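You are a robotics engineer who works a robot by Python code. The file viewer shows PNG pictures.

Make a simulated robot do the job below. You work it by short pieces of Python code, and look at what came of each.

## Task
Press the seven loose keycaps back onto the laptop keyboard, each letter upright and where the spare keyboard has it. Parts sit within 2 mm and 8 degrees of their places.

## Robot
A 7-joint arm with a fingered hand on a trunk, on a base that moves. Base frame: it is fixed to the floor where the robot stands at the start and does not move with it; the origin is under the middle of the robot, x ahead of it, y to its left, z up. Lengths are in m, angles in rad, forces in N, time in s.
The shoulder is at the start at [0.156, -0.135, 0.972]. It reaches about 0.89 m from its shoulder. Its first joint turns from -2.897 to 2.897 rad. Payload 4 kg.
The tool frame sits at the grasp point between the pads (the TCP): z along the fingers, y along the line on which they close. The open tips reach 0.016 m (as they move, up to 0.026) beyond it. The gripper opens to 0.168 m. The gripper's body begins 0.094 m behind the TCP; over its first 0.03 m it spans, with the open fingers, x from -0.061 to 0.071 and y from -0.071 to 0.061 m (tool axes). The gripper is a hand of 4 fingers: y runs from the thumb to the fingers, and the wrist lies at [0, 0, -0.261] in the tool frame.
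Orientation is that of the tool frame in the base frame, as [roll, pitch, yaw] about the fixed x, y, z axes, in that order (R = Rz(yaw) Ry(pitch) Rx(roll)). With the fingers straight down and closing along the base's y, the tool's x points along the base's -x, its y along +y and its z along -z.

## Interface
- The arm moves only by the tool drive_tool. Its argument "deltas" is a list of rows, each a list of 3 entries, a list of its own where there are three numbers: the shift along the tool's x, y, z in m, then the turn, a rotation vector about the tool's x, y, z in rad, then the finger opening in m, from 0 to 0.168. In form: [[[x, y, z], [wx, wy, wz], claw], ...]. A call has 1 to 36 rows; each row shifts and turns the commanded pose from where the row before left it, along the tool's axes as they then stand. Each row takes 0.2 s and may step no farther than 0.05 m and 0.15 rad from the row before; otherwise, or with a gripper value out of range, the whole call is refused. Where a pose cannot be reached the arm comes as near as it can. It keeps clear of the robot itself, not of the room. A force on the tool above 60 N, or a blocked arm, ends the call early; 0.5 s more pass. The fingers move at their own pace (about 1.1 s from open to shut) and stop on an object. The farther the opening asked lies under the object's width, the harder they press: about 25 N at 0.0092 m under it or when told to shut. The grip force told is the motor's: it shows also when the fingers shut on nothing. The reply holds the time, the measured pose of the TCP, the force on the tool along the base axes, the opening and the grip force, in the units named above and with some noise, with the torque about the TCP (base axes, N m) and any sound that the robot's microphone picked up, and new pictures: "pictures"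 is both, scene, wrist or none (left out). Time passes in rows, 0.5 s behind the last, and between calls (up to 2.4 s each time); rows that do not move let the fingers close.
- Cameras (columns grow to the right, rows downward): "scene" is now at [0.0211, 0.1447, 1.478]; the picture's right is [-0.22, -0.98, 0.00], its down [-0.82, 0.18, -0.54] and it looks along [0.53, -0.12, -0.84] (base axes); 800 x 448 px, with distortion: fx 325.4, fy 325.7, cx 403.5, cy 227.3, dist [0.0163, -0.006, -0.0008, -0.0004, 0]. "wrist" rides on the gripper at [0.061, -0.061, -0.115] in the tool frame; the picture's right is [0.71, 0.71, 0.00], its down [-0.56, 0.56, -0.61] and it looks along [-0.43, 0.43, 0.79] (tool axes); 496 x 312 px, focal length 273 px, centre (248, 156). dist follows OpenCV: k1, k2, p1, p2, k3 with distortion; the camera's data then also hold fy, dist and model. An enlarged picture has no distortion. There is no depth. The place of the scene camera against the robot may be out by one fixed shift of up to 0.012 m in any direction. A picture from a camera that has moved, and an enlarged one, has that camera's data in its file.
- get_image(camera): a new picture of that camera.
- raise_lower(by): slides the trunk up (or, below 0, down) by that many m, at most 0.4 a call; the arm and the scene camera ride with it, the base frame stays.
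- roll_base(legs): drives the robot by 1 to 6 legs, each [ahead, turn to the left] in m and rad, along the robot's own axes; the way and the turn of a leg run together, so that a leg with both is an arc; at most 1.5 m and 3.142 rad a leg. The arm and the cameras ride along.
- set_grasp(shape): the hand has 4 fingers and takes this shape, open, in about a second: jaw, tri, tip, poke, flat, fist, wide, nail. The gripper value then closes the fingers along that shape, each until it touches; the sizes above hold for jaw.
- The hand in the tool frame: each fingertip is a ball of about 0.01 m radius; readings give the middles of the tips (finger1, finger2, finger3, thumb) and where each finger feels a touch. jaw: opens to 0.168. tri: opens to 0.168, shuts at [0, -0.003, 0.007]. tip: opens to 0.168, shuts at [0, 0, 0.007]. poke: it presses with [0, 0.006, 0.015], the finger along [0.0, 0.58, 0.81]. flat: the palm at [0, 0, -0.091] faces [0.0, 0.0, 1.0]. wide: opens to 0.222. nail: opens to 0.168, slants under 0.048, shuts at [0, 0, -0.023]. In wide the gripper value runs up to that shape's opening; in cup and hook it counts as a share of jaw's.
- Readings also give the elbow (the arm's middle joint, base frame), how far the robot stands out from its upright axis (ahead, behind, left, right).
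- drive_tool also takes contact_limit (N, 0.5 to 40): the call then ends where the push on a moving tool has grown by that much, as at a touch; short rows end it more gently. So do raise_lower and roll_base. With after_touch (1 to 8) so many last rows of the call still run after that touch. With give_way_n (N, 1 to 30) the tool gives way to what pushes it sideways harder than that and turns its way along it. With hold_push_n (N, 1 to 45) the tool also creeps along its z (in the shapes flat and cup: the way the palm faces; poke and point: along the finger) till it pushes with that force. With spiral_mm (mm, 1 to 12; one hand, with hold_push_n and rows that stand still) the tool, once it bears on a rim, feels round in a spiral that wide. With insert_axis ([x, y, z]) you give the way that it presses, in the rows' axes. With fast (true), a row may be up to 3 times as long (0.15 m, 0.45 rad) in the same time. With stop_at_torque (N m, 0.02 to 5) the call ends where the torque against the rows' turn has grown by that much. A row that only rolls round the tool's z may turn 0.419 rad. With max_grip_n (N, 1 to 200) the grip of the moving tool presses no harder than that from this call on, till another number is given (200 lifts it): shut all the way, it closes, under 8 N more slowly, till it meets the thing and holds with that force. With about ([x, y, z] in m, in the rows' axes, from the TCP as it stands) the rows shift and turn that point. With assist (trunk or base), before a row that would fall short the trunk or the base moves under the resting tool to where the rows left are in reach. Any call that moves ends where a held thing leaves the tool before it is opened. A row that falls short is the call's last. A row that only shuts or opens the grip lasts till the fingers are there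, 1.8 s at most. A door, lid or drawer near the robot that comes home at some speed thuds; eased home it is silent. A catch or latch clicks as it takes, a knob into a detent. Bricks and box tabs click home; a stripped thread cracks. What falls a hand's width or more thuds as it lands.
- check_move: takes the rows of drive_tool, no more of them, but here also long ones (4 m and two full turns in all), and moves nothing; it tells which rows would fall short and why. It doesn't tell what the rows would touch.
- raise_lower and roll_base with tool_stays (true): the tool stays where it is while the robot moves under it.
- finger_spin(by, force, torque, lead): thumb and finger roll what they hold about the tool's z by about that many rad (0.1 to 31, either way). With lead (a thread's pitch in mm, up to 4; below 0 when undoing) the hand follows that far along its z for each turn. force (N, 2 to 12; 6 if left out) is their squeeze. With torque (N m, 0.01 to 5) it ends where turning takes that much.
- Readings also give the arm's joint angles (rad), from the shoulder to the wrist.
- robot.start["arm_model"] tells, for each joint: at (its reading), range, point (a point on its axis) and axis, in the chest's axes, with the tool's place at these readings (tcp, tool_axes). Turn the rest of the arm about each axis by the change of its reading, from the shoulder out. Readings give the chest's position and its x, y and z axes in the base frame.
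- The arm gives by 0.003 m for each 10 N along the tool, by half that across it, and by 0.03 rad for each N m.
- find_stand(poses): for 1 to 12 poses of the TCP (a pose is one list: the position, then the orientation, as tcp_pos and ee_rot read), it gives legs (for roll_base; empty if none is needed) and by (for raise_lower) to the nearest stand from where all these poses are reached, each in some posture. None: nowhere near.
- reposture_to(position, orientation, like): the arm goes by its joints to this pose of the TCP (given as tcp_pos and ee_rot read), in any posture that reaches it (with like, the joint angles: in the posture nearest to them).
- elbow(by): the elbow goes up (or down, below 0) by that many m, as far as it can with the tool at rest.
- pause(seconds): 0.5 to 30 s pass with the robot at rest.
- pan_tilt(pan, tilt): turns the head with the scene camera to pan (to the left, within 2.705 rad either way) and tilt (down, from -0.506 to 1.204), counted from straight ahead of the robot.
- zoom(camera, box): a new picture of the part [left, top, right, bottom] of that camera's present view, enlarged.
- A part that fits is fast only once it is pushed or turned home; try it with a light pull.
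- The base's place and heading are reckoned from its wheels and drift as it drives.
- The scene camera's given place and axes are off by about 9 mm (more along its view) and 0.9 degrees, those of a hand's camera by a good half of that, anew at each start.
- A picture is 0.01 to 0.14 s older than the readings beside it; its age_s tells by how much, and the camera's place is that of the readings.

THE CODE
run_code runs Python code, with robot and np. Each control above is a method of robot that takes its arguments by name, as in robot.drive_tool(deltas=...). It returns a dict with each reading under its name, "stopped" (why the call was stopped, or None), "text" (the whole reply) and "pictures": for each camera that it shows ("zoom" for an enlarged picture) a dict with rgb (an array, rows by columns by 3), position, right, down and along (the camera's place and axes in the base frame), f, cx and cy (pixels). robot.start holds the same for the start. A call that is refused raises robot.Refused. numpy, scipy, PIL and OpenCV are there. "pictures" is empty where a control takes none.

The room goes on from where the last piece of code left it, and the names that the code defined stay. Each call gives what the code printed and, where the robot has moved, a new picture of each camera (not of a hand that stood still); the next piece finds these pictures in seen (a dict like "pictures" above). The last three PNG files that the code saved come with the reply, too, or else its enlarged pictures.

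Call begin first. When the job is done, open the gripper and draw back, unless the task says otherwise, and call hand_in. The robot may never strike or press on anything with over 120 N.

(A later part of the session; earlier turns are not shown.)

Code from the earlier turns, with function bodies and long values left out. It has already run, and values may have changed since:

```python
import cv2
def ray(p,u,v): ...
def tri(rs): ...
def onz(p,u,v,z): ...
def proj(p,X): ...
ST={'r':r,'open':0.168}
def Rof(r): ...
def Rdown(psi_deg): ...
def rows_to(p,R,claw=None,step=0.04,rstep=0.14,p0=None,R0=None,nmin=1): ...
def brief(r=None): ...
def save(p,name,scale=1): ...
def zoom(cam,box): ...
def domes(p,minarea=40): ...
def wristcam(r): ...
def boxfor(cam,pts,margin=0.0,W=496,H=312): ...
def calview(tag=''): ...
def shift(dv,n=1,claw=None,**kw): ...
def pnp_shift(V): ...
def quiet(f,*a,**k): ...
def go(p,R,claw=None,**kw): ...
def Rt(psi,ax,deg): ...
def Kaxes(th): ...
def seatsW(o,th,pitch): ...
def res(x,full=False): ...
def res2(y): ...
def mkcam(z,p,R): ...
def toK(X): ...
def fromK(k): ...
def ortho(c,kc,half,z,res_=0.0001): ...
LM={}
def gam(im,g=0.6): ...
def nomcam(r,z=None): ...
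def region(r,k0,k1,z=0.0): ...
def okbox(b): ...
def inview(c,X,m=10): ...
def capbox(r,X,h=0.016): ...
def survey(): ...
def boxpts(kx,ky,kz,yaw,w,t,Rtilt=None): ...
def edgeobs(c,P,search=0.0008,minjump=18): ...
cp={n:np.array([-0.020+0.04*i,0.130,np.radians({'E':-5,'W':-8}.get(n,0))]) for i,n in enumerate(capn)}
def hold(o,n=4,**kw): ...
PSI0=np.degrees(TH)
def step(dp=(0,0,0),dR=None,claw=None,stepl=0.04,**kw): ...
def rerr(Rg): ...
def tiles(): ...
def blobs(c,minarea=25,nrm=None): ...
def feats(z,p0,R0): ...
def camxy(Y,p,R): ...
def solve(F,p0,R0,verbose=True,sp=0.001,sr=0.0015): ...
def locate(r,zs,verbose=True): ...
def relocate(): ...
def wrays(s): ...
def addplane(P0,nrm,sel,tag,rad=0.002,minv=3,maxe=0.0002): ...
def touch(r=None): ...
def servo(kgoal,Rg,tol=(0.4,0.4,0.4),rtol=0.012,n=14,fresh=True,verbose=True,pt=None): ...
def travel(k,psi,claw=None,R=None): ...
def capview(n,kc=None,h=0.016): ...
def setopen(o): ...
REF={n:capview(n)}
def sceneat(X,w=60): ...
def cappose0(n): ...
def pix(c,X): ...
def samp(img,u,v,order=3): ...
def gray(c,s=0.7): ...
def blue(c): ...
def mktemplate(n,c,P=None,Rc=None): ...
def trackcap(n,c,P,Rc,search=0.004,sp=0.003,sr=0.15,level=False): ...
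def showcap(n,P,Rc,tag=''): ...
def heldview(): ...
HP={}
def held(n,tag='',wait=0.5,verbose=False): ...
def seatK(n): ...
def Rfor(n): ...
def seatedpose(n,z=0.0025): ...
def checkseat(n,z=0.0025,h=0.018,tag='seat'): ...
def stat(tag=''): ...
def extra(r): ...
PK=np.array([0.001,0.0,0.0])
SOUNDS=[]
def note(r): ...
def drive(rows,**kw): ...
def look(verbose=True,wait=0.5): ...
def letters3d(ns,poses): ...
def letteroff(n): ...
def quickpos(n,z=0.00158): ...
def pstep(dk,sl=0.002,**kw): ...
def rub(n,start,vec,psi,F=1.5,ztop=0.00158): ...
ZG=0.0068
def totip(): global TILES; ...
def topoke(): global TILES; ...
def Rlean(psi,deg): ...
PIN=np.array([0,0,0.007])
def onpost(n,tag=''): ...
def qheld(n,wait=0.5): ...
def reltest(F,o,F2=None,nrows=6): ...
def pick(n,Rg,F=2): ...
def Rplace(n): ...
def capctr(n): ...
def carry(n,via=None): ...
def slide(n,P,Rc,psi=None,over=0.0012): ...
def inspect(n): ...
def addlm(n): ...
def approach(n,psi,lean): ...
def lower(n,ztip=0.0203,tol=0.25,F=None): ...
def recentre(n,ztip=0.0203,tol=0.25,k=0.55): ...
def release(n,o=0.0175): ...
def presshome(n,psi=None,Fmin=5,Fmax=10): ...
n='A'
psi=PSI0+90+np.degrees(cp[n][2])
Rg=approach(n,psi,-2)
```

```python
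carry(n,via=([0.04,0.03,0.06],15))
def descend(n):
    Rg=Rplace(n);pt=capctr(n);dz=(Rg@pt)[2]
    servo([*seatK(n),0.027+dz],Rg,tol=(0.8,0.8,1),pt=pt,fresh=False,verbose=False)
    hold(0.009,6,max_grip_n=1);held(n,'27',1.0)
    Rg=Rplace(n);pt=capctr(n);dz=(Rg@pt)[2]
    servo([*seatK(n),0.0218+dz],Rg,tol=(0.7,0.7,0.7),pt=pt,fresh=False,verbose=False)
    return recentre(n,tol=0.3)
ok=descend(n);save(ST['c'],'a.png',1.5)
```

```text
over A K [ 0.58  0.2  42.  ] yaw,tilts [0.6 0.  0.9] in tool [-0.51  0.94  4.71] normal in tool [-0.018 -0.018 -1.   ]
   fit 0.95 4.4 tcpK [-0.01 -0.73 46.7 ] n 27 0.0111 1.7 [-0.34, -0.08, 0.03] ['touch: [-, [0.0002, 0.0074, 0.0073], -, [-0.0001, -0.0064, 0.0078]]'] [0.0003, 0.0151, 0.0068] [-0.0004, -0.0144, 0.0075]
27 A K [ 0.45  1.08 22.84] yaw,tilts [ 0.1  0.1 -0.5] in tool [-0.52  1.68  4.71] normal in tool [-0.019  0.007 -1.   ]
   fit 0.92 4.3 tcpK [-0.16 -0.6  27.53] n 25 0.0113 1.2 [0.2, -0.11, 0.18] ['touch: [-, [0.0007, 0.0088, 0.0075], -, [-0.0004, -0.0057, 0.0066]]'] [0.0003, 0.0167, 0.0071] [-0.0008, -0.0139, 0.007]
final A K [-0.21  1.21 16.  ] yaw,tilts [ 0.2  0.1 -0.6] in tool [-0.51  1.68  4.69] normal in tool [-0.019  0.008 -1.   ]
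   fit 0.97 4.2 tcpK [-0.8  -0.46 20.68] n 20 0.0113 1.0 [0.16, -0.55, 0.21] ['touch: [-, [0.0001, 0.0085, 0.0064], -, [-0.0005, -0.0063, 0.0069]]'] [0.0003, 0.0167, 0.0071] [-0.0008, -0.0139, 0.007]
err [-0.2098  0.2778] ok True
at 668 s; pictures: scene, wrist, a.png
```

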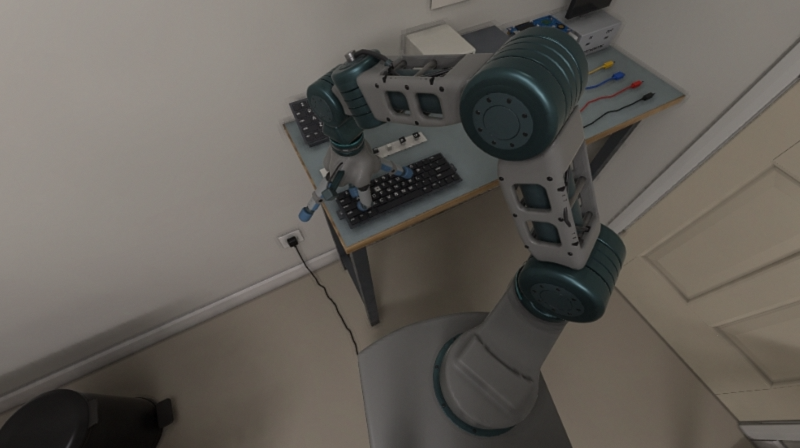

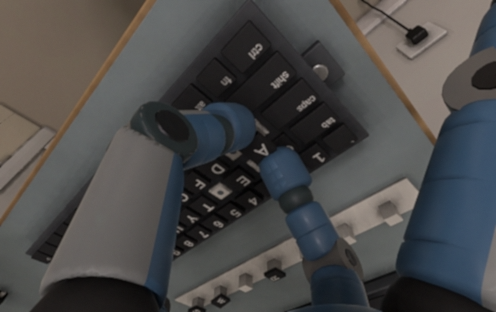

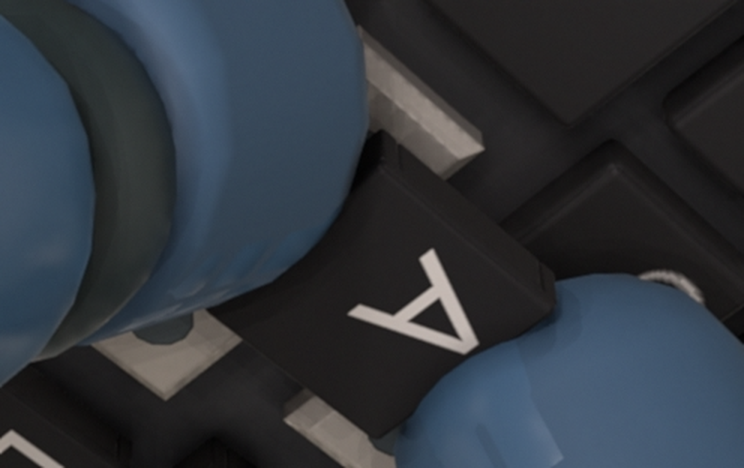

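```python
if recentre(n,tol=0.3,k=0.3): P,Rc=release(n,0.018)
```

```text
final A K [ 0.31  0.62 15.51] yaw,tilts [ 0.1  0.1 -0.5] in tool [-0.5   1.67  4.67] normal in tool [-0.019  0.008 -1.   ]
   fit 0.97 4.2 tcpK [-0.27 -1.04 20.17] n 20 0.0113 0.7 [-0.12, 0.01, 0.03] ['touch: [-, [0.0001, 0.009, 0.0075], -, [0.0004, -0.0057, 0.0072]]'] [0.0003, 0.0167, 0.0071] [-0.0008, -0.0139, 0.007]
err [0.3075 0.1092] ok True
0.0189 0.0 [[0.1241, 0.0005, -0.0121], [0.0002, 0.0195, 0.0081], [-0.1245, -0.0003, -0.0122], [-0.0004, -0.0197, 0.0069]] []
seat A off [0.58 0.16 1.07] yaw,tilts [-0.8 -0.6  1. ] fit 0.88 8.8
at 690 s; pictures: scene, wrist, a.png
```

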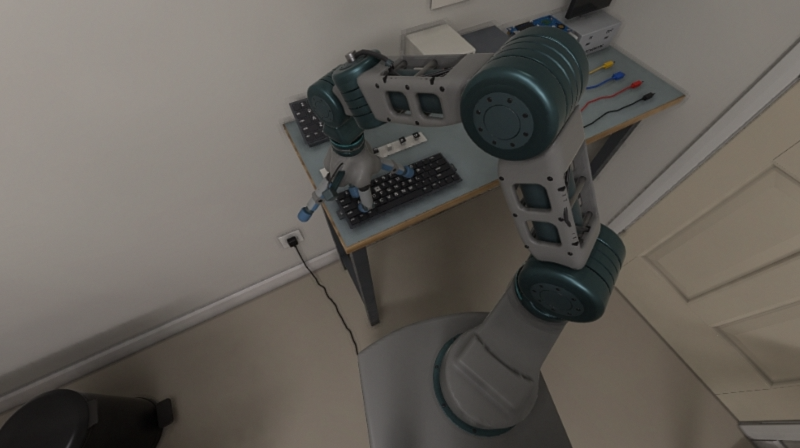

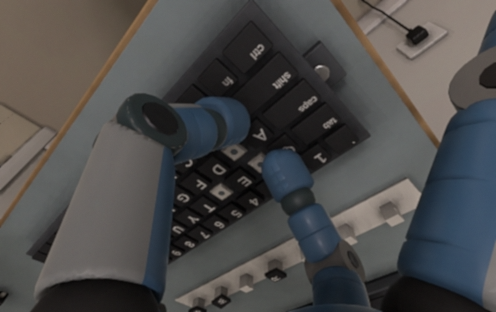

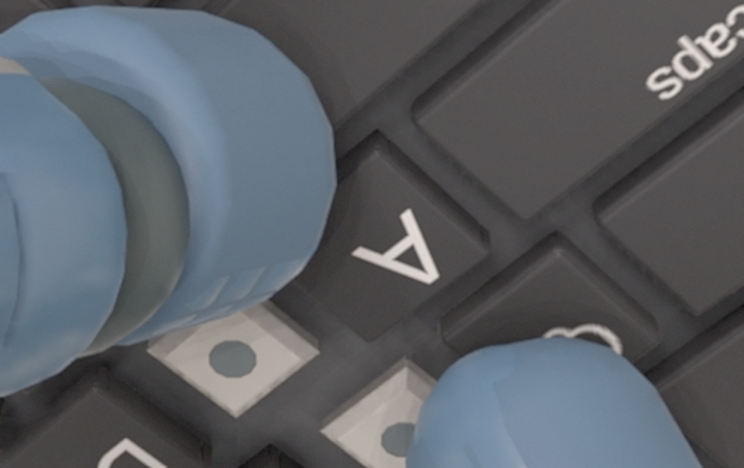

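```python
pstep([0,0,0.038],0.01);topoke();look(False);P,Rc=inspect(n)
print(presshome(n));P,Rc=inspect(n)
```

```text
seat A off [-0.01 -0.53  2.64] yaw,tilts [-1.  -0.   0.5] fit 0.86 7.1
A letter-based offset [ 0.337 -0.021]
press tipK [-1.21 -0.65 19.42] F(K) [ 0.28 -0.08  0.08] [] [0.0006, -0.0002, 0.0072] n 9
  EXTRA 698.9 ['heard: snap']
press tipK [-1.33 -0.76 18.94] F(K) [-0.35 -0.48  1.69] ['touch: [-, -, -, [0.0, -0.0016, 0.0176]]'] [0.0006, -0.0002, 0.0072] n 9
press tipK [-1.34 -0.95 18.18] F(K) [-0.31 -0.8   2.13] ['touch: [-, -, -, [-0.0001, -0.0001, 0.017]]'] [0.0004, 0.0003, 0.0058] n 9
press tipK [-1.35 -0.92 18.06] F(K) [ 0.22 -0.54  5.05] ['touch: [-, -, -, [-0.0006, 0.0002, 0.0172]]'] [-0.0003, 0.0, 0.0062] n 9
[(698.9, ['heard: snap'])]
seat A off [-0.13 -0.49  2.79] yaw,tilts [-1.   0.1  0.4] fit 0.88 7.0
A letter-based offset [0.289 0.107]
at 705 s; pictures: scene, wrist, a.png
```

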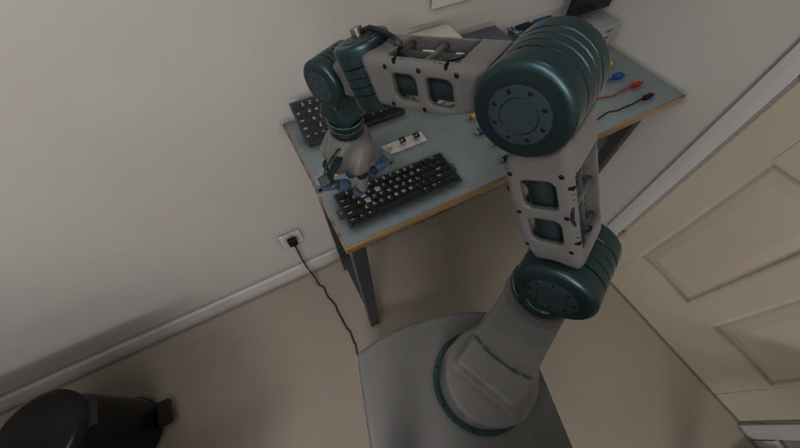

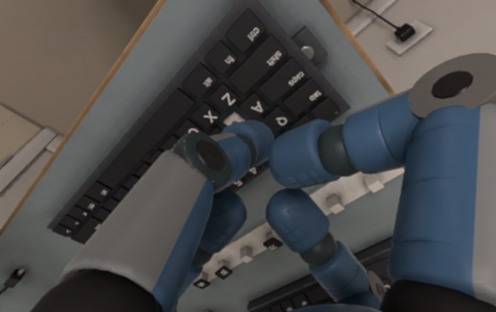

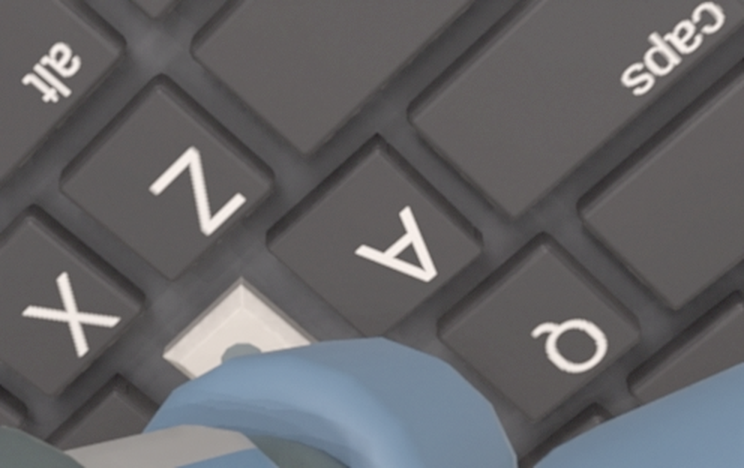

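```python
addlm('A')
n='S';psi=PSI0-90+np.degrees(cp[n][2])
travel([0.09,0.04,0.075],psi);totip()
Rg=Rlean(psi,-3.5)
travel([*cp[n][:2],0.06],psi,R=Rg);look();brief()
servo([*cp[n][:2],0.021],Rg,tol=(0.8,0.8,1),pt=PIN,fresh=False);look()
save(gam(sceneat(fromK([0.25,0.13,0.02]),120)['rgb']),'b.png')
```

```text
A letter-based offset [0.289 0.108]
open 0.0227 0.1 [-0.001, 0.0211, 0.0057] [0.0005, -0.0213, 0.0067]
locate n=13/24 rms 0.022 sd [0.05 0.09 0.18] d [-0.26 -1.69  0.43] [-0.1  0.3  0.3] K [216.95 128.98  62.71]
t 715.4 p [0.6502, -0.0373, 0.9288] rot [-3.14, -0.065, 1.842] psi -74.46 F [-0.5, 0.3, 0.7] open 0.0229 gf 0.1 q [0.763, -0.85, 0.695, 1.129, -0.262, 1.323, 0.07]
  servo 0 [  2.97   0.87 -34.73] [-3.6 -2.6 -6.6] n 13 Fz -0.28 []
  servo 1 [-1.07  1.13 -0.21] [-4.4 -2.9 -7.7] n 7 Fz 0.38 []
  servo 2 [-0.56  0.1  -0.08] [-4.3 -2.6  0.7] n 7 Fz -0.02 []
locate n=6/13 rms 0.025 sd [0.1  0.07 0.2 ] d [-1.09 -1.8  -0.33] [ 0.7  1.2 -1.4] K [220.49 129.75  28.05]
at 719 s; pictures: scene, wrist, b.png
```

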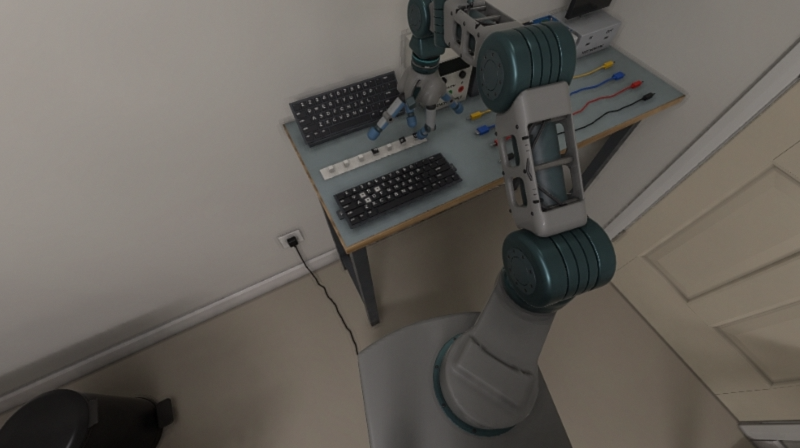

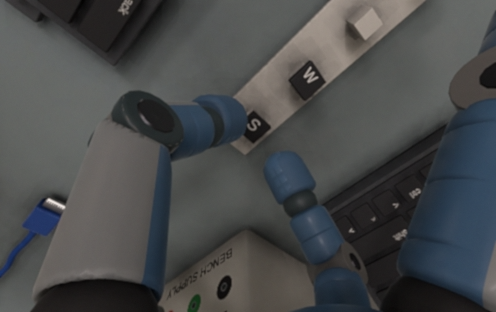

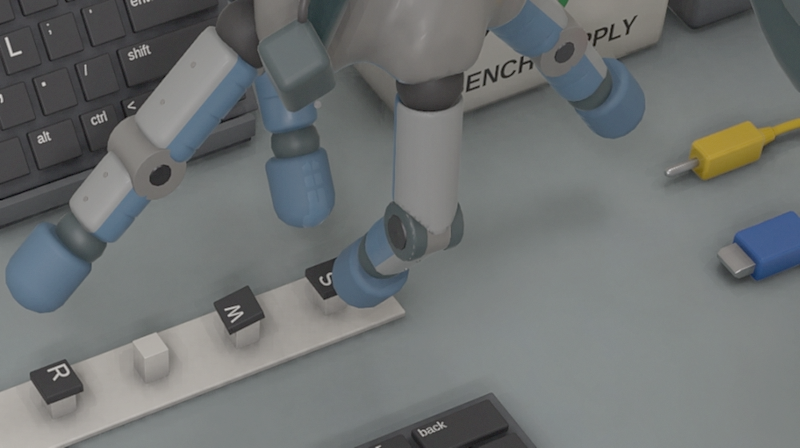

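```python
def approach2(n,Rg):
    servo([*cp[n][:2],0.007],Rg,tol=(0.9,0.9,1),pt=PIN,fresh=False,verbose=False)
    ok=servo([*cp[n][:2],ZG-0.007],Rg,tol=(0.5,0.5,0.35),pt=PIN,fresh=False,n=20,verbose=False)
    look()
    REF[n]=heldview();mktemplate(n,REF[n])
    P,Rc,s1,s2=trackcap(n,heldview(),*cappose0(n));showcap(n,P,Rc,'before');print(ok,s1,s2,'n',ST['n'],ST['sd'],touch())
    HP[n]=(ST['R'].T@(P-ST['p']),ST['R'].T@Rc);overlay(REF[n],P,Rc)
def overlay(c,P,Rc,name='a.png'):
    im=cv2.resize(gam(c['rgb']),None,fx=2,fy=2,interpolation=cv2.INTER_CUBIC)
    for z in (0,-0.004):
        q=np.array([proj(c,P+Rc@[a*0.0075,b*0.0075,z]) for a,b in((-1,-1),(1,-1),(1,1),(-1,1))])*2+0.5
        cv2.polylines(im,[np.round(q*16).astype('i4')],True,(0,255,0) if z==0 else (255,160,0),1,cv2.LINE_AA,4)
    save(im,name)
approach2(n,Rg)
```

```text
locate n=3/8 rms 0.018 sd [0.15 0.07 0.22] d [-0.05 -1.7   0.7 ] [-0.2 -0.1 -0.6] K [219.77 129.78   6.58]
before S K [219.46 129.84   2.51] yaw,tilts [90.1 -0.  -0. ] in tool [0.04 0.06 4.08] normal in tool [ 0.065 -0.    -0.998]
True 0.9783218013216355 0.4311079914560311 n 3 [0.146  0.0679 0.2234] []
at 726 s; pictures: scene, wrist, a.png
```

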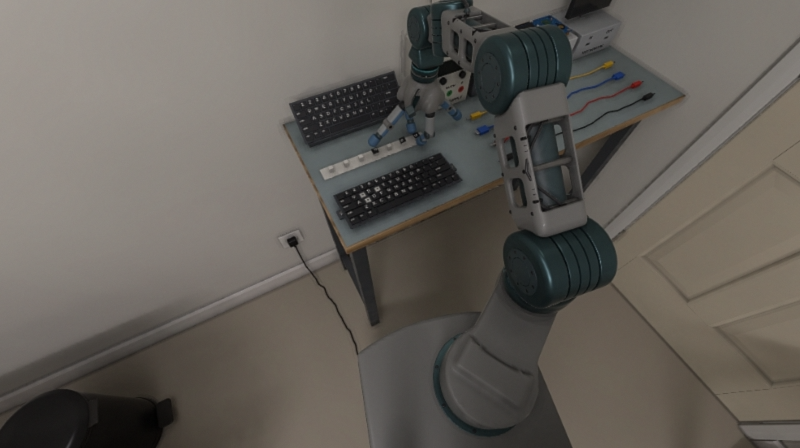

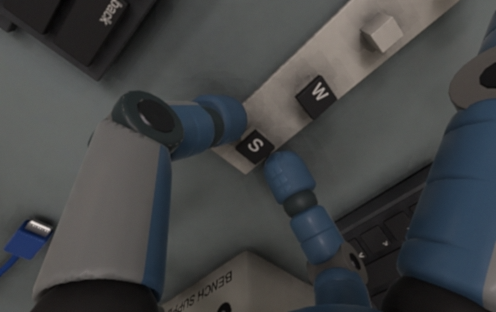

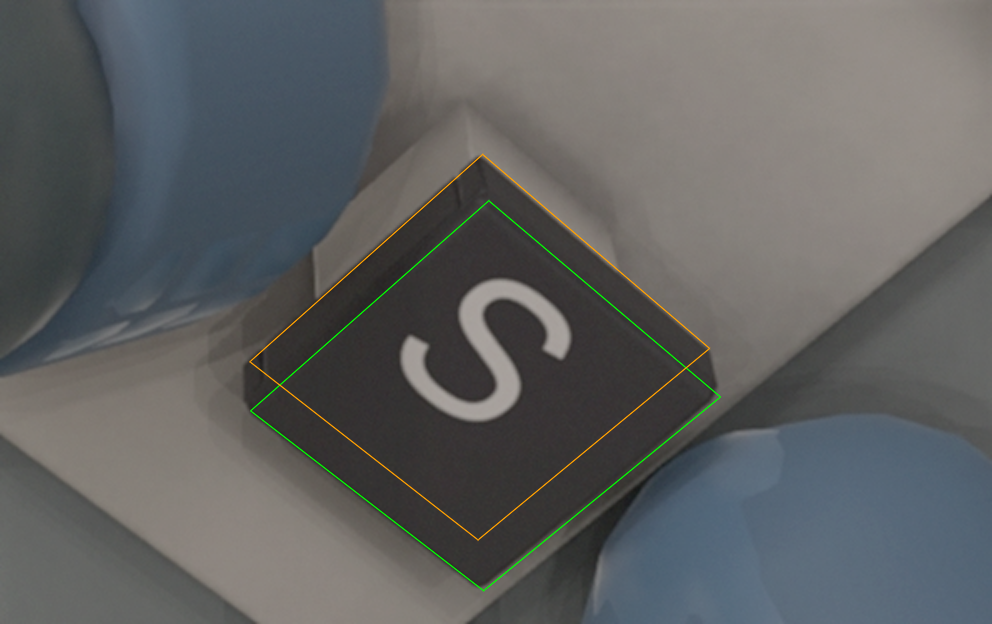

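```python
for m in 'RAWS': cp[m]=cp[m]+np.array([0.0001,-0.00013,0])
mktemplate(n,REF[n]);P,Rc=cappose0(n);HP[n]=(ST['R'].T@(P-ST['p']),ST['R'].T@Rc)
LM.pop('cap'+n,None)
def grip(n,F=2):
    r=hold(0.009,8,max_grip_n=F);print(r['fingertips']);held(n,'gripped')
    pstep([0,0,0.005],0.002);held(n,'lift5',1.0);overlay(ST['c'],*ST['cap'])
grip(n)
```

```text
[[0.12, -0.0004, -0.0096], [0.0005, 0.016, 0.0076], [-0.12, -0.0001, -0.0087], [0.0002, -0.0146, 0.0075]]
gripped S K [219.66 130.77   2.18] yaw,tilts [89.9 -0.3  0.2] in tool [-0.15  0.68  4.24] normal in tool [ 0.071 -0.004 -0.997]
   fit 0.95 3.7 tcpK [219.78 130.09   6.42] n 2 0.0121 1.4 [-0.17, 0.04, 0.01] ['touch: [-, [-0.0002, 0.0086, 0.0073], -, [-0.0009, -0.0074, 0.0075]]'] [0.0005, 0.016, 0.0076] [0.0002, -0.0146, 0.0075]
lift5 S K [220.61 130.08   7.25] yaw,tilts [89.9 -0.3  0.2] in tool [-0.14  0.68  4.24] normal in tool [ 0.071 -0.004 -0.997]
   fit 0.98 3.4 tcpK [220.74 129.4   11.49] n 2 0.0121 1.8 [0.13, -0.08, -0.39] ['touch: [-, [-0.0006, 0.009, 0.007], -, [0.0002, -0.0079, 0.0062]]'] [0.0005, 0.016, 0.0076] [0.0002, -0.0146, 0.0075]
at 731 s; pictures: scene, wrist, a.png
```

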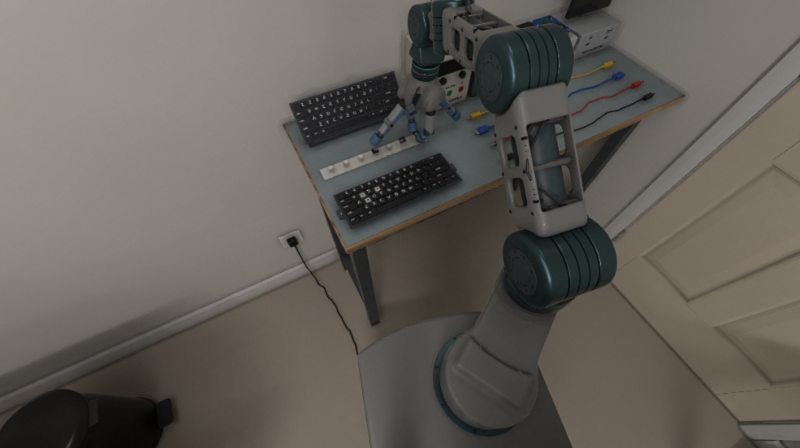

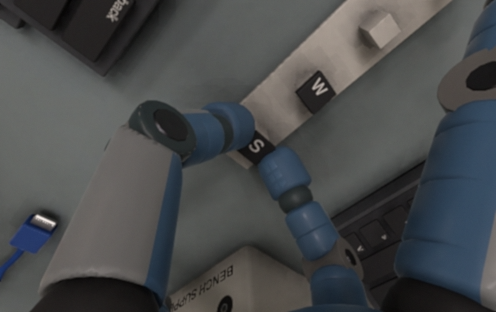

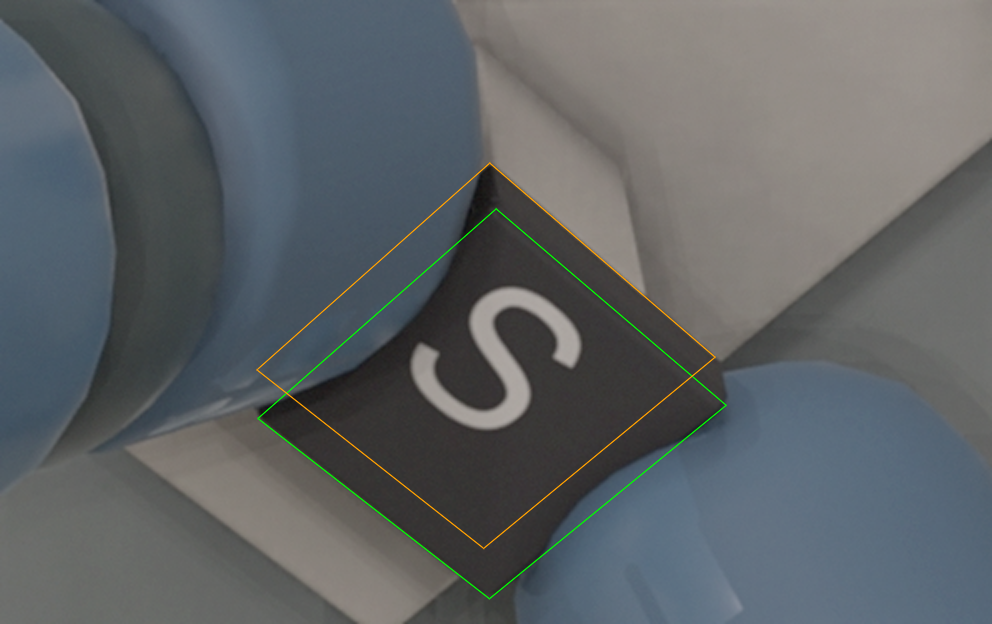

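```python
carry(n,via=([0.05,0.03,0.06],-80));brief()
def descend(n,k=0.3):
    Rg=Rplace(n);pt=capctr(n);dz=(Rg@pt)[2]
    servo([*seatK(n),0.027+dz],Rg,tol=(0.8,0.8,1),pt=pt,fresh=False,verbose=False)
    hold(0.009,6,max_grip_n=1);held(n,'27',1.0)
    Rg=Rplace(n);pt=capctr(n);dz=(Rg@pt)[2]
    servo([*seatK(n),0.0218+dz],Rg,tol=(0.7,0.7,0.7),pt=pt,fresh=False,verbose=False)
    return recentre(n,tol=0.3,k=k)
ok=descend(n);overlay(ST['c'],*ST['cap'])
```

```text
over S K [19.29  1.43 44.36] yaw,tilts [-0.1 -0.2  0.2] in tool [0.02 0.63 4.05] normal in tool [ 0.066 -0.006 -0.998]
   fit 0.94 1.3 tcpK [18.67  1.13 48.4 ] n 41 0.0121 2.3 [-0.12, -0.32, -0.03] ['touch: [-, [0.0, 0.009, 0.0066], -, [0.0004, -0.0075, 0.0061]]'] [0.0005, 0.016, 0.0076] [0.0002, -0.0146, 0.0075]
t 738.1 p [0.4758, 0.1189, 0.9148] rot [-3.138, -0.069, 0.264] psi -164.86 F [0.5, 0.1, 0.2] open 0.0121 gf 2.3 q [0.822, -1.522, 0.265, 1.827, 0.047, 0.984, 1.967]
27 S K [18.99  0.32 21.97] yaw,tilts [-0.1 -0.2  0.3] in tool [0.05 0.43 4.14] normal in tool [ 0.065 -0.005 -0.998]
   fit 0.93 1.3 tcpK [18.58 -0.02 26.09] n 32 0.0124 1.8 [-0.26, 0.02, 0.02] ['touch: [-, [0.0002, 0.0078, 0.0077], -, [0.0002, -0.0067, 0.0071]]'] [0.0, 0.0172, 0.007] [0.0002, -0.0146, 0.0075]
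final S K [19.24  0.29 16.13] yaw,tilts [-0.1 -0.1  0.3] in tool [0.05 0.43 4.14] normal in tool [ 0.065 -0.005 -0.998]
   fit 0.98 1.3 tcpK [18.82 -0.05 20.26] n 32 0.0124 0.8 [0.13, -0.37, -0.13] ['touch: [-, [-0.0005, 0.0081, 0.007], -, [0.0002, -0.0073, 0.0063]]'] [0.0, 0.0172, 0.007] [0.0002, -0.0146, 0.0075]
err [0.1096 0.2991] ok True
at 748 s; pictures: scene, wrist, a.png
```

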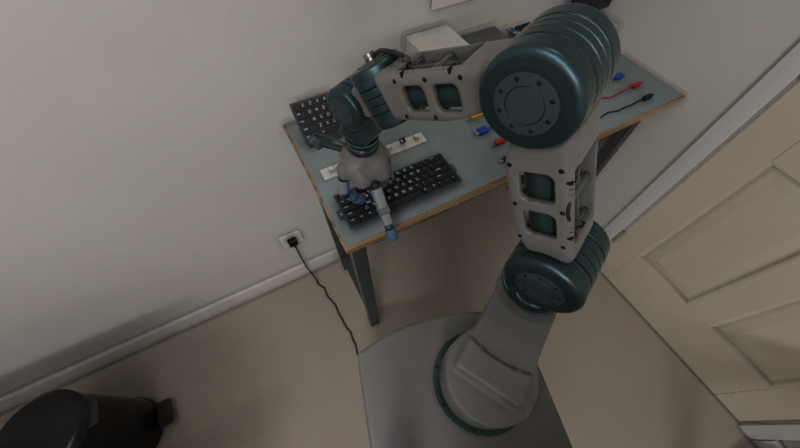

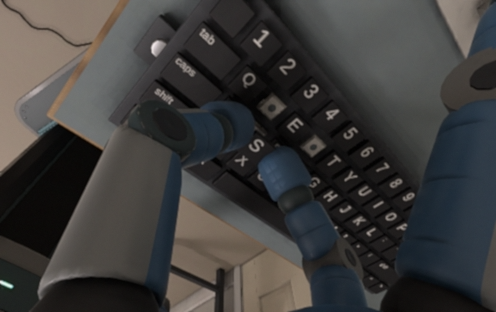

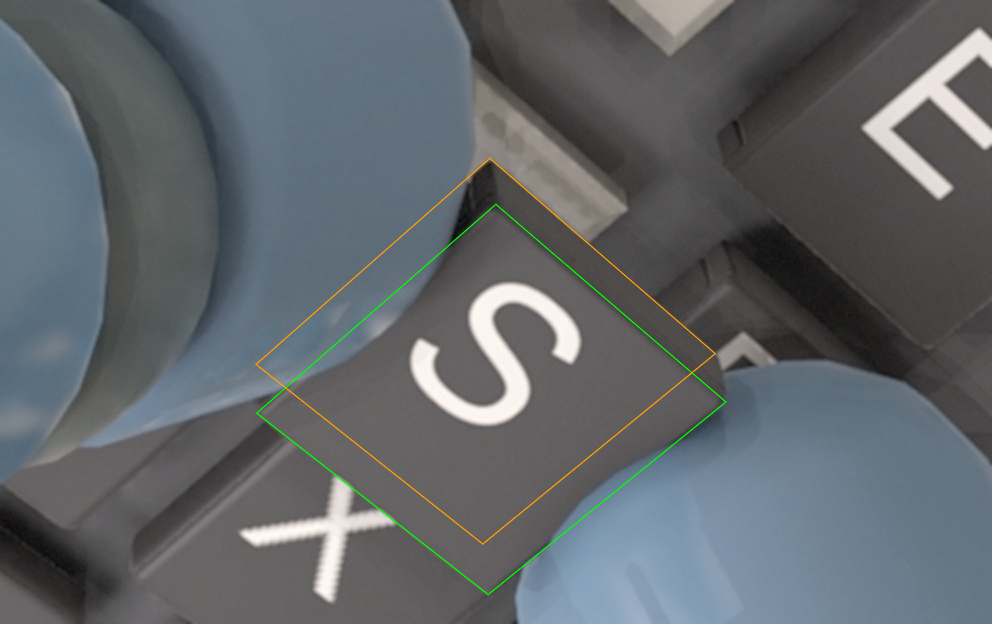

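```python
P,Rc=release(n,0.018)
```

```text
0.0159 0.0 [[0.1235, -0.0002, -0.0121], [0.0003, 0.0183, 0.0071], [-0.1242, -0.0006, -0.0131], [0.0006, -0.0186, 0.0067]] []
seat S off [-0.38  0.35  1.98] yaw,tilts [-0.3  0.5  0.2] fit 0.89 8.5
at 751 s; pictures: scene, wrist, a.png
```

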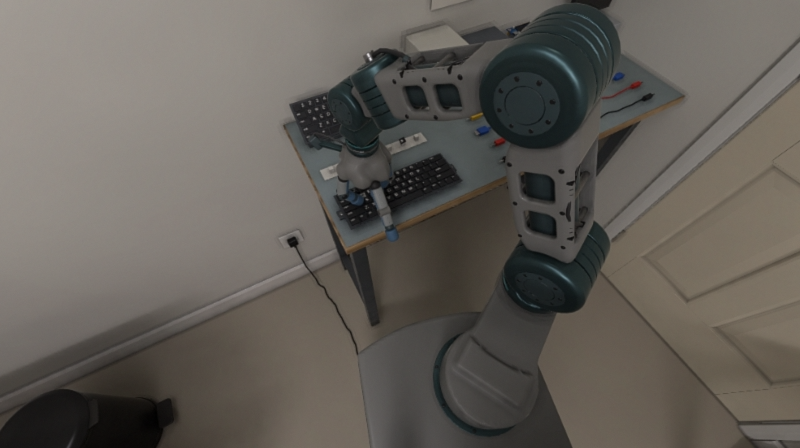

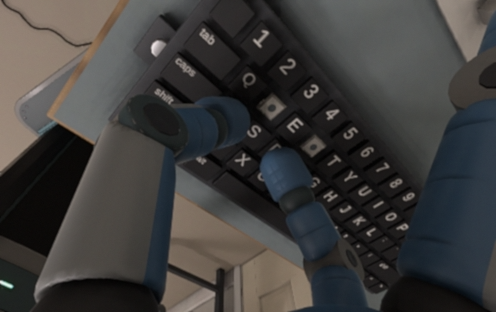

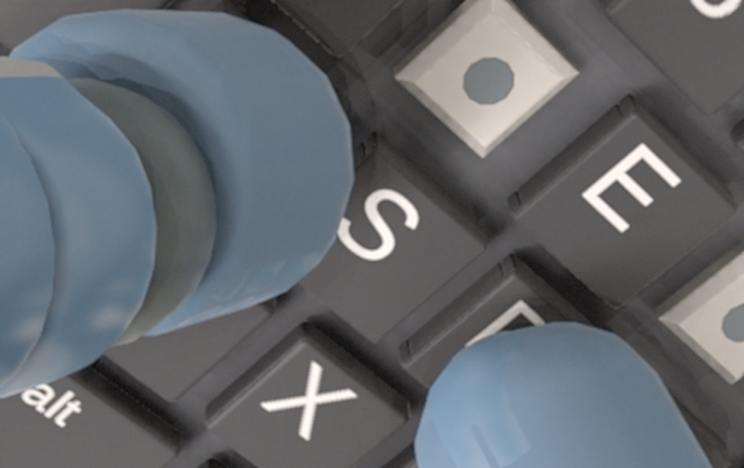

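```python
pstep([0,0,0.038],0.01);ST['r']=robot.pause(seconds=0.5);travel([*seatK(n),0.058],PSI0-90);topoke();look(False);P,Rc=inspect(n)
print(presshome(n));P,Rc=inspect(n)
```

```text
seat S off [-0.23  0.09  1.75] yaw,tilts [-0.1 -0.5  0.3] fit 0.94 6.9
S letter-based offset [-0.187  0.134]
press tipK [18.54  1.18 18.92] F(K) [0.11 0.17 0.1 ] [] [-0.0002, 0.0002, 0.0073] n 12
  EXTRA 764.7 ['heard: snap']
press tipK [18.1   1.14 18.47] F(K) [ 1.2  -0.53  3.13] ['touch: [-, -, -, [-0.001, 0.0, 0.0182]]'] [-0.0002, 0.0002, 0.0073] n 12
press tipK [18.09  0.83 18.53] F(K) [ 0.02 -1.51  5.76] ['touch: [-, -, -, [0.0, -0.0002, 0.0176]]'] [0.0003, 0.0005, 0.0067] n 12
[(764.7, ['heard: snap'])]
seat S off [-0.23  0.07  1.78] yaw,tilts [-0.1 -0.5  0.3] fit 0.93 6.9
S letter-based offset [-0.178  0.122]
at 769 s; pictures: scene, wrist, a.png
```

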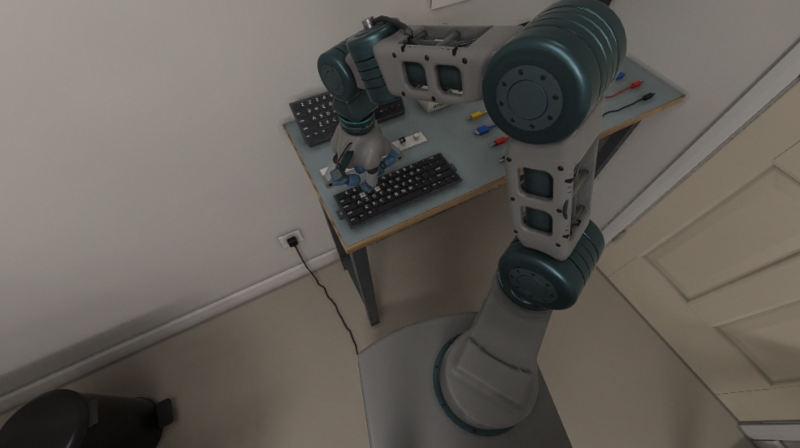

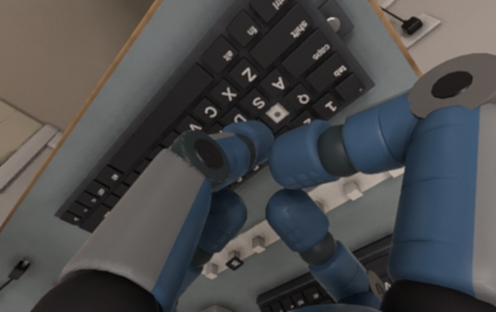

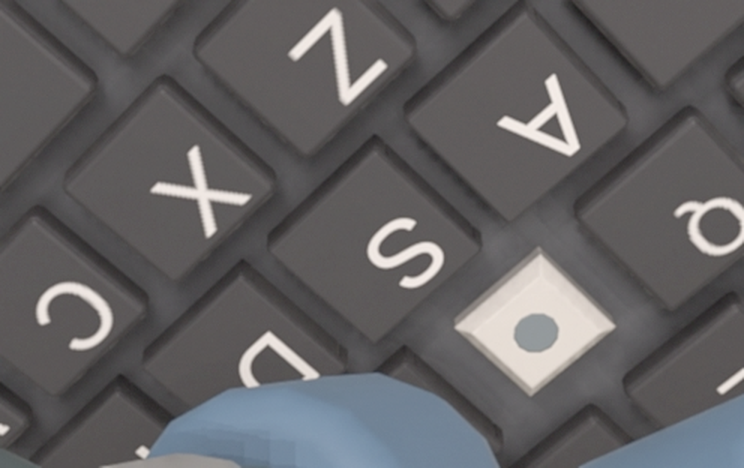

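```python
addlm('S')
n='R';psi=PSI0-90+np.degrees(cp[n][2])
travel([0.07,0.04,0.07],psi);totip()
Rg=Rlean(psi,0)
travel([*cp[n][:2],0.06],psi,R=Rg)
servo([*cp[n][:2],0.021],Rg,tol=(0.8,0.8,1),pt=PIN,verbose=False)
approach2(n,Rg)
```

```text
S letter-based offset [-0.18   0.123]
open 0.0228 0.1 [-0.0002, 0.0206, 0.006] [0.0001, -0.0196, 0.006]
locate n=10/15 rms 0.040 sd [0.02 0.04 0.05] d [ 0.31 -1.13 -0.99] [0.1 0.  0.3] K [ 99.64 129.65   6.99]
before R K [ 99.59 129.75   2.52] yaw,tilts [-90.  -0.  -0.] in tool [0.05 0.09 4.48] normal in tool [ 0.     0.003 -1.   ]
True 0.9727243671926759 0.4735078009782516 n 10 [0.024  0.0392 0.0534] []
at 786 s; pictures: scene, wrist, a.png
```

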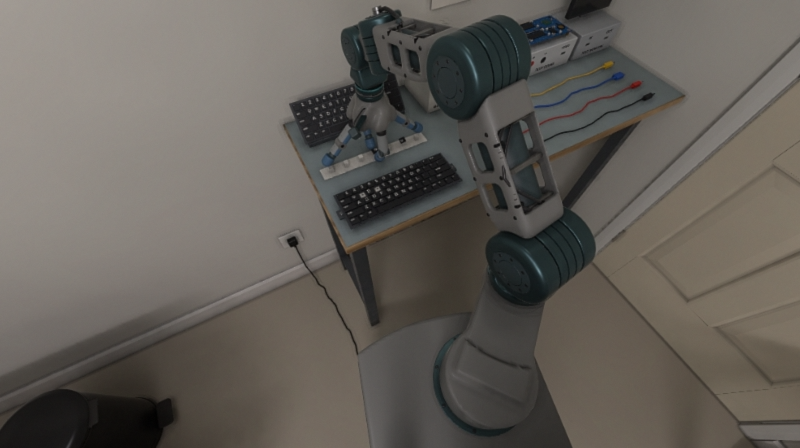

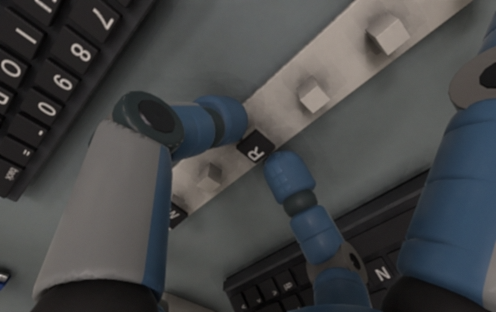

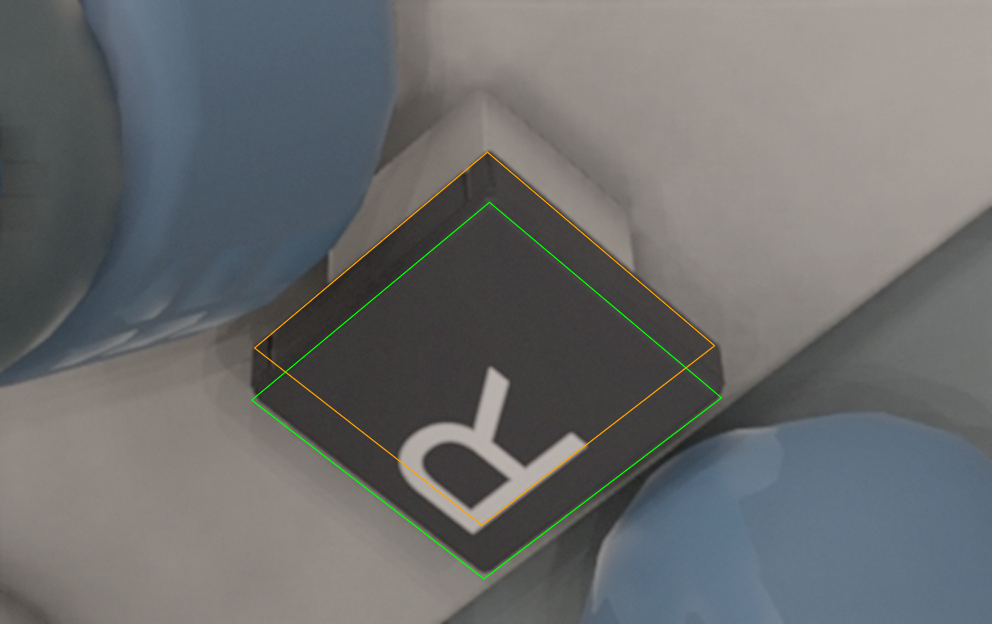

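```python
LM.pop('cap'+n,None);grip(n)
```

```text
[[0.1198, 0.0001, -0.0087], [0.0003, 0.016, 0.0057], [-0.1164, -0.0005, -0.0063], [0.0001, -0.0152, 0.006]]
gripped R K [ 99.67 130.28   2.68] yaw,tilts [-90.1  -0.2  -0.2] in tool [-0.04  0.63  4.32] normal in tool [ 0.003  0.006 -1.   ]
   fit 0.95 2.1 tcpK [ 99.63 129.64   6.99] n 9 0.0142 1.9 [-0.14, -0.02, -0.05] ['touch: [-, [0.0008, 0.0079, 0.0059], -, [-0.0007, -0.0072, 0.0057]]'] [0.0003, 0.016, 0.0057] [0.0001, -0.0152, 0.006]
lift5 R K [100.24 129.2    7.92] yaw,tilts [-90.1  -0.2  -0.3] in tool [-0.03  0.62  4.29] normal in tool [ 0.002  0.007 -1.   ]
   fit 0.97 2.2 tcpK [100.21 128.58  12.21] n 9 0.0142 2.3 [0.02, 0.06, 0.16] ['touch: [-, [0.0004, 0.0076, 0.0064], -, [-0.0007, -0.007, 0.0061]]'] [0.0003, 0.016, 0.0057] [0.0001, -0.0152, 0.006]
at 790 s; pictures: scene, wrist, a.png
```

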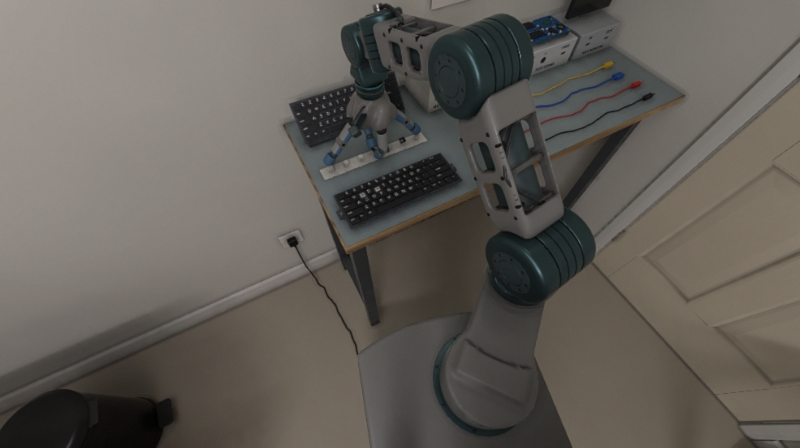

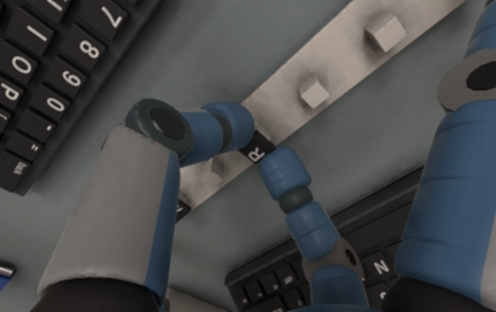

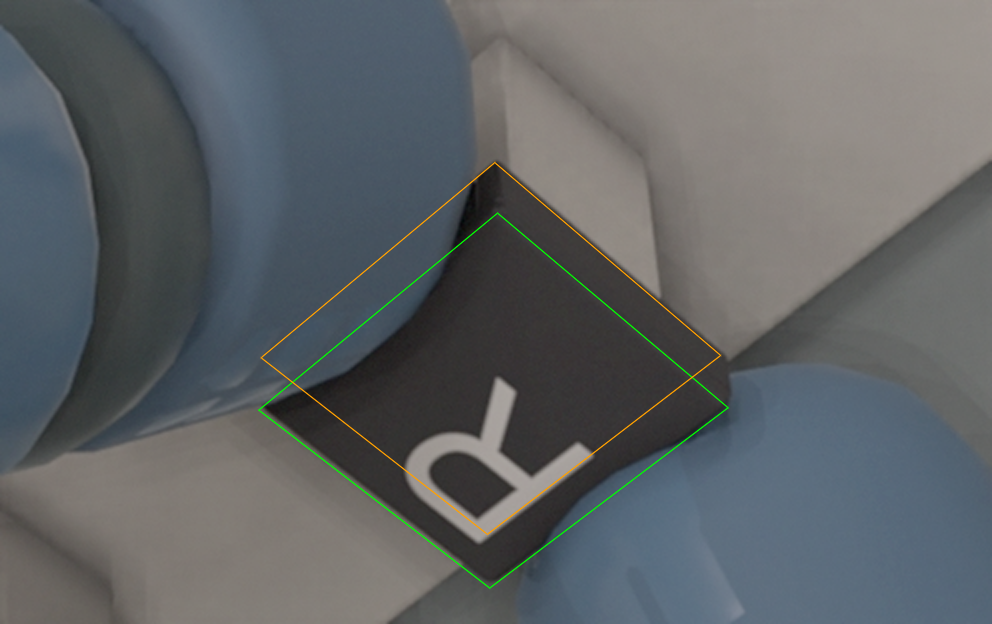

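```python
carry(n,via=([0.06,0.04,0.06],-60));brief()
ok=descend(n);overlay(ST['c'],*ST['cap'])
```

```text
over R K [50.66 23.19 41.46] yaw,tilts [ 0.1 -0.5 -0.2] in tool [-0.01  0.63  4.24] normal in tool [ 0.001  0.009 -1.   ]
   fit 0.96 2.4 tcpK [51.29 23.21 45.7 ] n 33 0.0141 2.0 [-0.16, 0.08, 0.18] ['touch: [-, [0.0004, 0.0071, 0.0057], -, [0.0008, -0.007, 0.0061]]'] [0.0003, 0.016, 0.0057] [0.0001, -0.0152, 0.006]
t 796.3 p [0.5051, 0.0937, 0.9137] rot [3.14, -0.005, -2.876] psi 15.22 F [0.2, -0.2, -1.0] open 0.0141 gf 2.0 q [0.826, -1.401, 0.374, 1.702, -0.002, 1.07, -1.262]
27 R K [52.47 19.46 22.44] yaw,tilts [ 0.1  0.1 -0.3] in tool [0.04 0.6  4.62] normal in tool [-0.    -0.001 -1.   ]
   fit 0.87 1.9 tcpK [53.07 19.53 27.06] n 26 0.0129 0.5 [-0.09, -0.13, 0.07] ['touch: [-, [-0.0002, 0.0074, 0.007], -, [0.0004, -0.0077, 0.0069]]'] [0.0006, 0.0166, 0.0058] [0.0, -0.0155, 0.0064]
final R K [52.27 19.07 15.92] yaw,tilts [ 0.1  0.2 -0.3] in tool [0.04 0.58 4.61] normal in tool [ 0.    -0.003 -1.   ]
   fit 0.97 1.9 tcpK [52.85 19.14 20.52] n 30 0.0129 1.1 [-0.19, 0.09, 0.02] ['touch: [-, [0.0003, 0.0084, 0.0076], -, [-0.0004, -0.0066, 0.0078]]'] [0.0006, 0.0166, 0.0058] [0.0, -0.0155, 0.0064]
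err [0.1904 0.0633] ok True
at 806 s; pictures: scene, wrist, a.png
```

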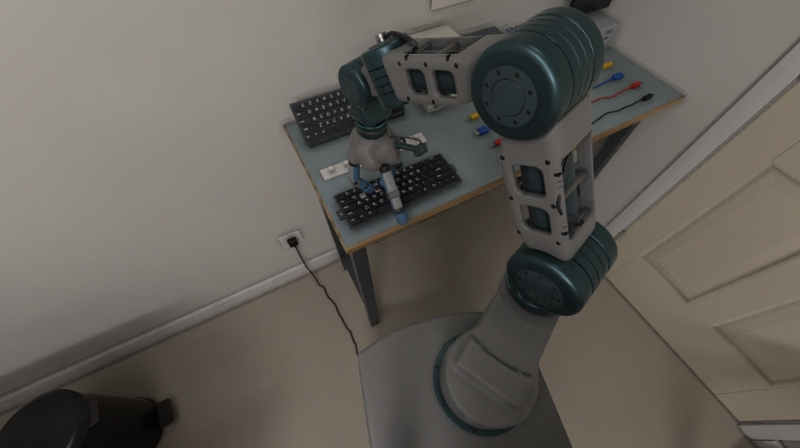

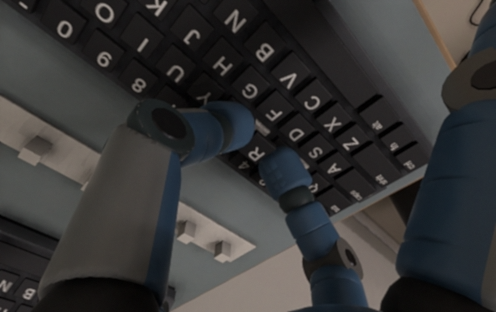

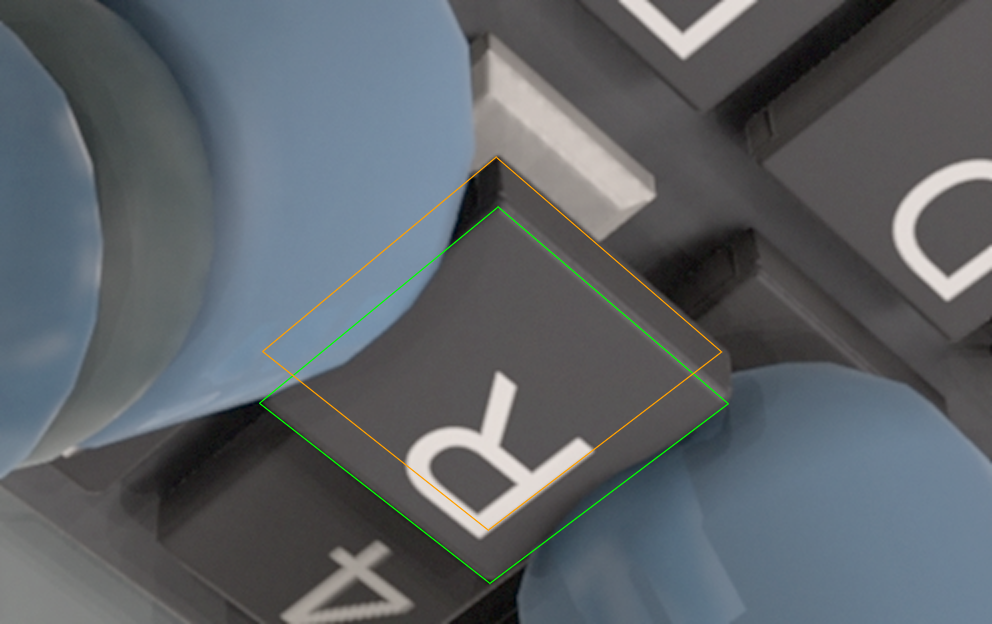

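```python
P,Rc=release(n,0.018)
```

```text
0.0176 0.0 [[0.1241, 0.0, -0.012], [0.0002, 0.0193, 0.0071], [-0.1245, -0.0002, -0.0132], [-0.0002, -0.0192, 0.006]] []
seat R off [ 0.29 -0.48  2.13] yaw,tilts [-0.1 -0.7 -0.3] fit 0.79 10.5
at 808 s; pictures: scene, wrist, a.png
```

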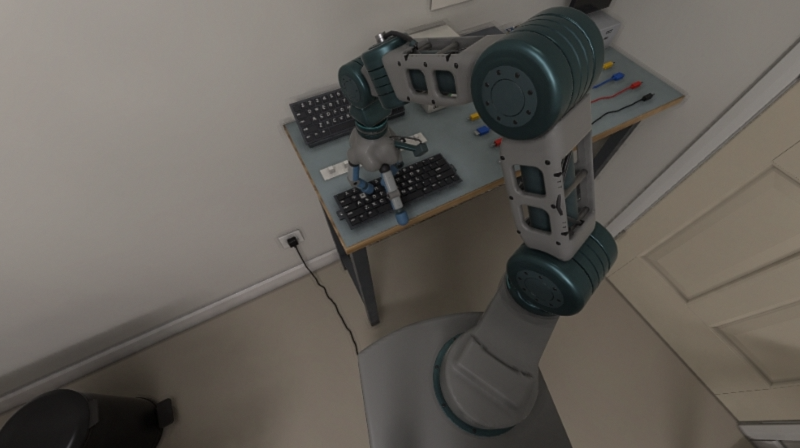

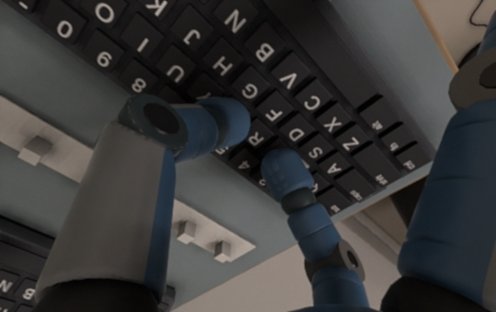

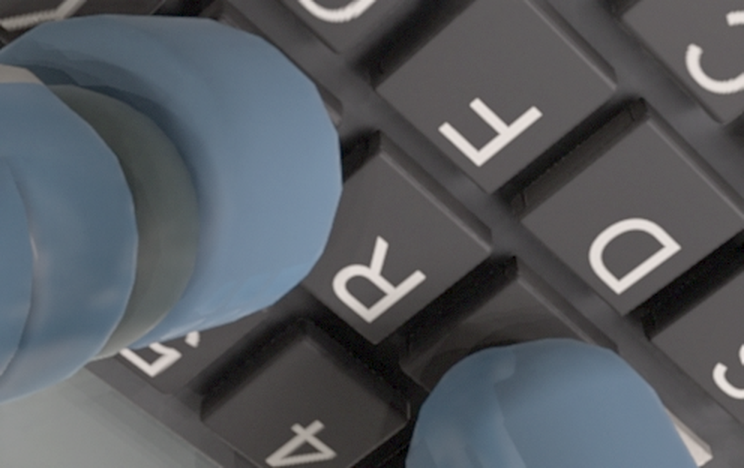

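```python
pstep([0,0,0.038],0.01);ST['r']=robot.pause(seconds=0.5);travel([*seatK(n),0.058],PSI0-90);topoke();look(False);P,Rc=inspect(n)
print(presshome(n));P,Rc=inspect(n)
```

```text
seat R off [-0.13 -0.33  1.79] yaw,tilts [-0.  -0.3  0.4] fit 0.89 7.1
R letter-based offset [-0.037 -0.269]
press tipK [52.05 18.82 18.52] F(K) [ 0.16 -0.41  0.54] [] [0.0002, -0.0003, 0.0074] n 26
press tipK [52.29 19.32 18.95] F(K) [-0.04 -0.04 -0.03] [] [0.0002, -0.0003, 0.0074] n 25
  EXTRA 824.4 ['heard: snap']
press tipK [52.31 19.3  18.67] F(K) [ 0.29 -0.41  1.75] ['touch: [-, -, -, [0.0011, 0.0002, 0.0174]]'] [0.0002, 0.0006, 0.0072] n 26
press tipK [52.27 19.37 18.24] F(K) [ 0.56 -0.3   4.78] ['touch: [-, -, -, [0.0006, 0.0002, 0.0166]]'] [-0.0001, -0.0003, 0.0063] n 26
press tipK [52.19 19.57 18.49] F(K) [ 0.17 -0.27  6.33] ['touch: [-, -, -, [0.0012, 0.0002, 0.0178]]'] [0.0001, 0.0, 0.0071] n 25
[(824.4, ['heard: snap'])]
seat R off [ 0.   -0.12  1.85] yaw,tilts [-0.  -0.3  0.4] fit 0.93 7.0
R letter-based offset [ 0.125 -0.073]
at 830 s; pictures: scene, wrist, a.png
```

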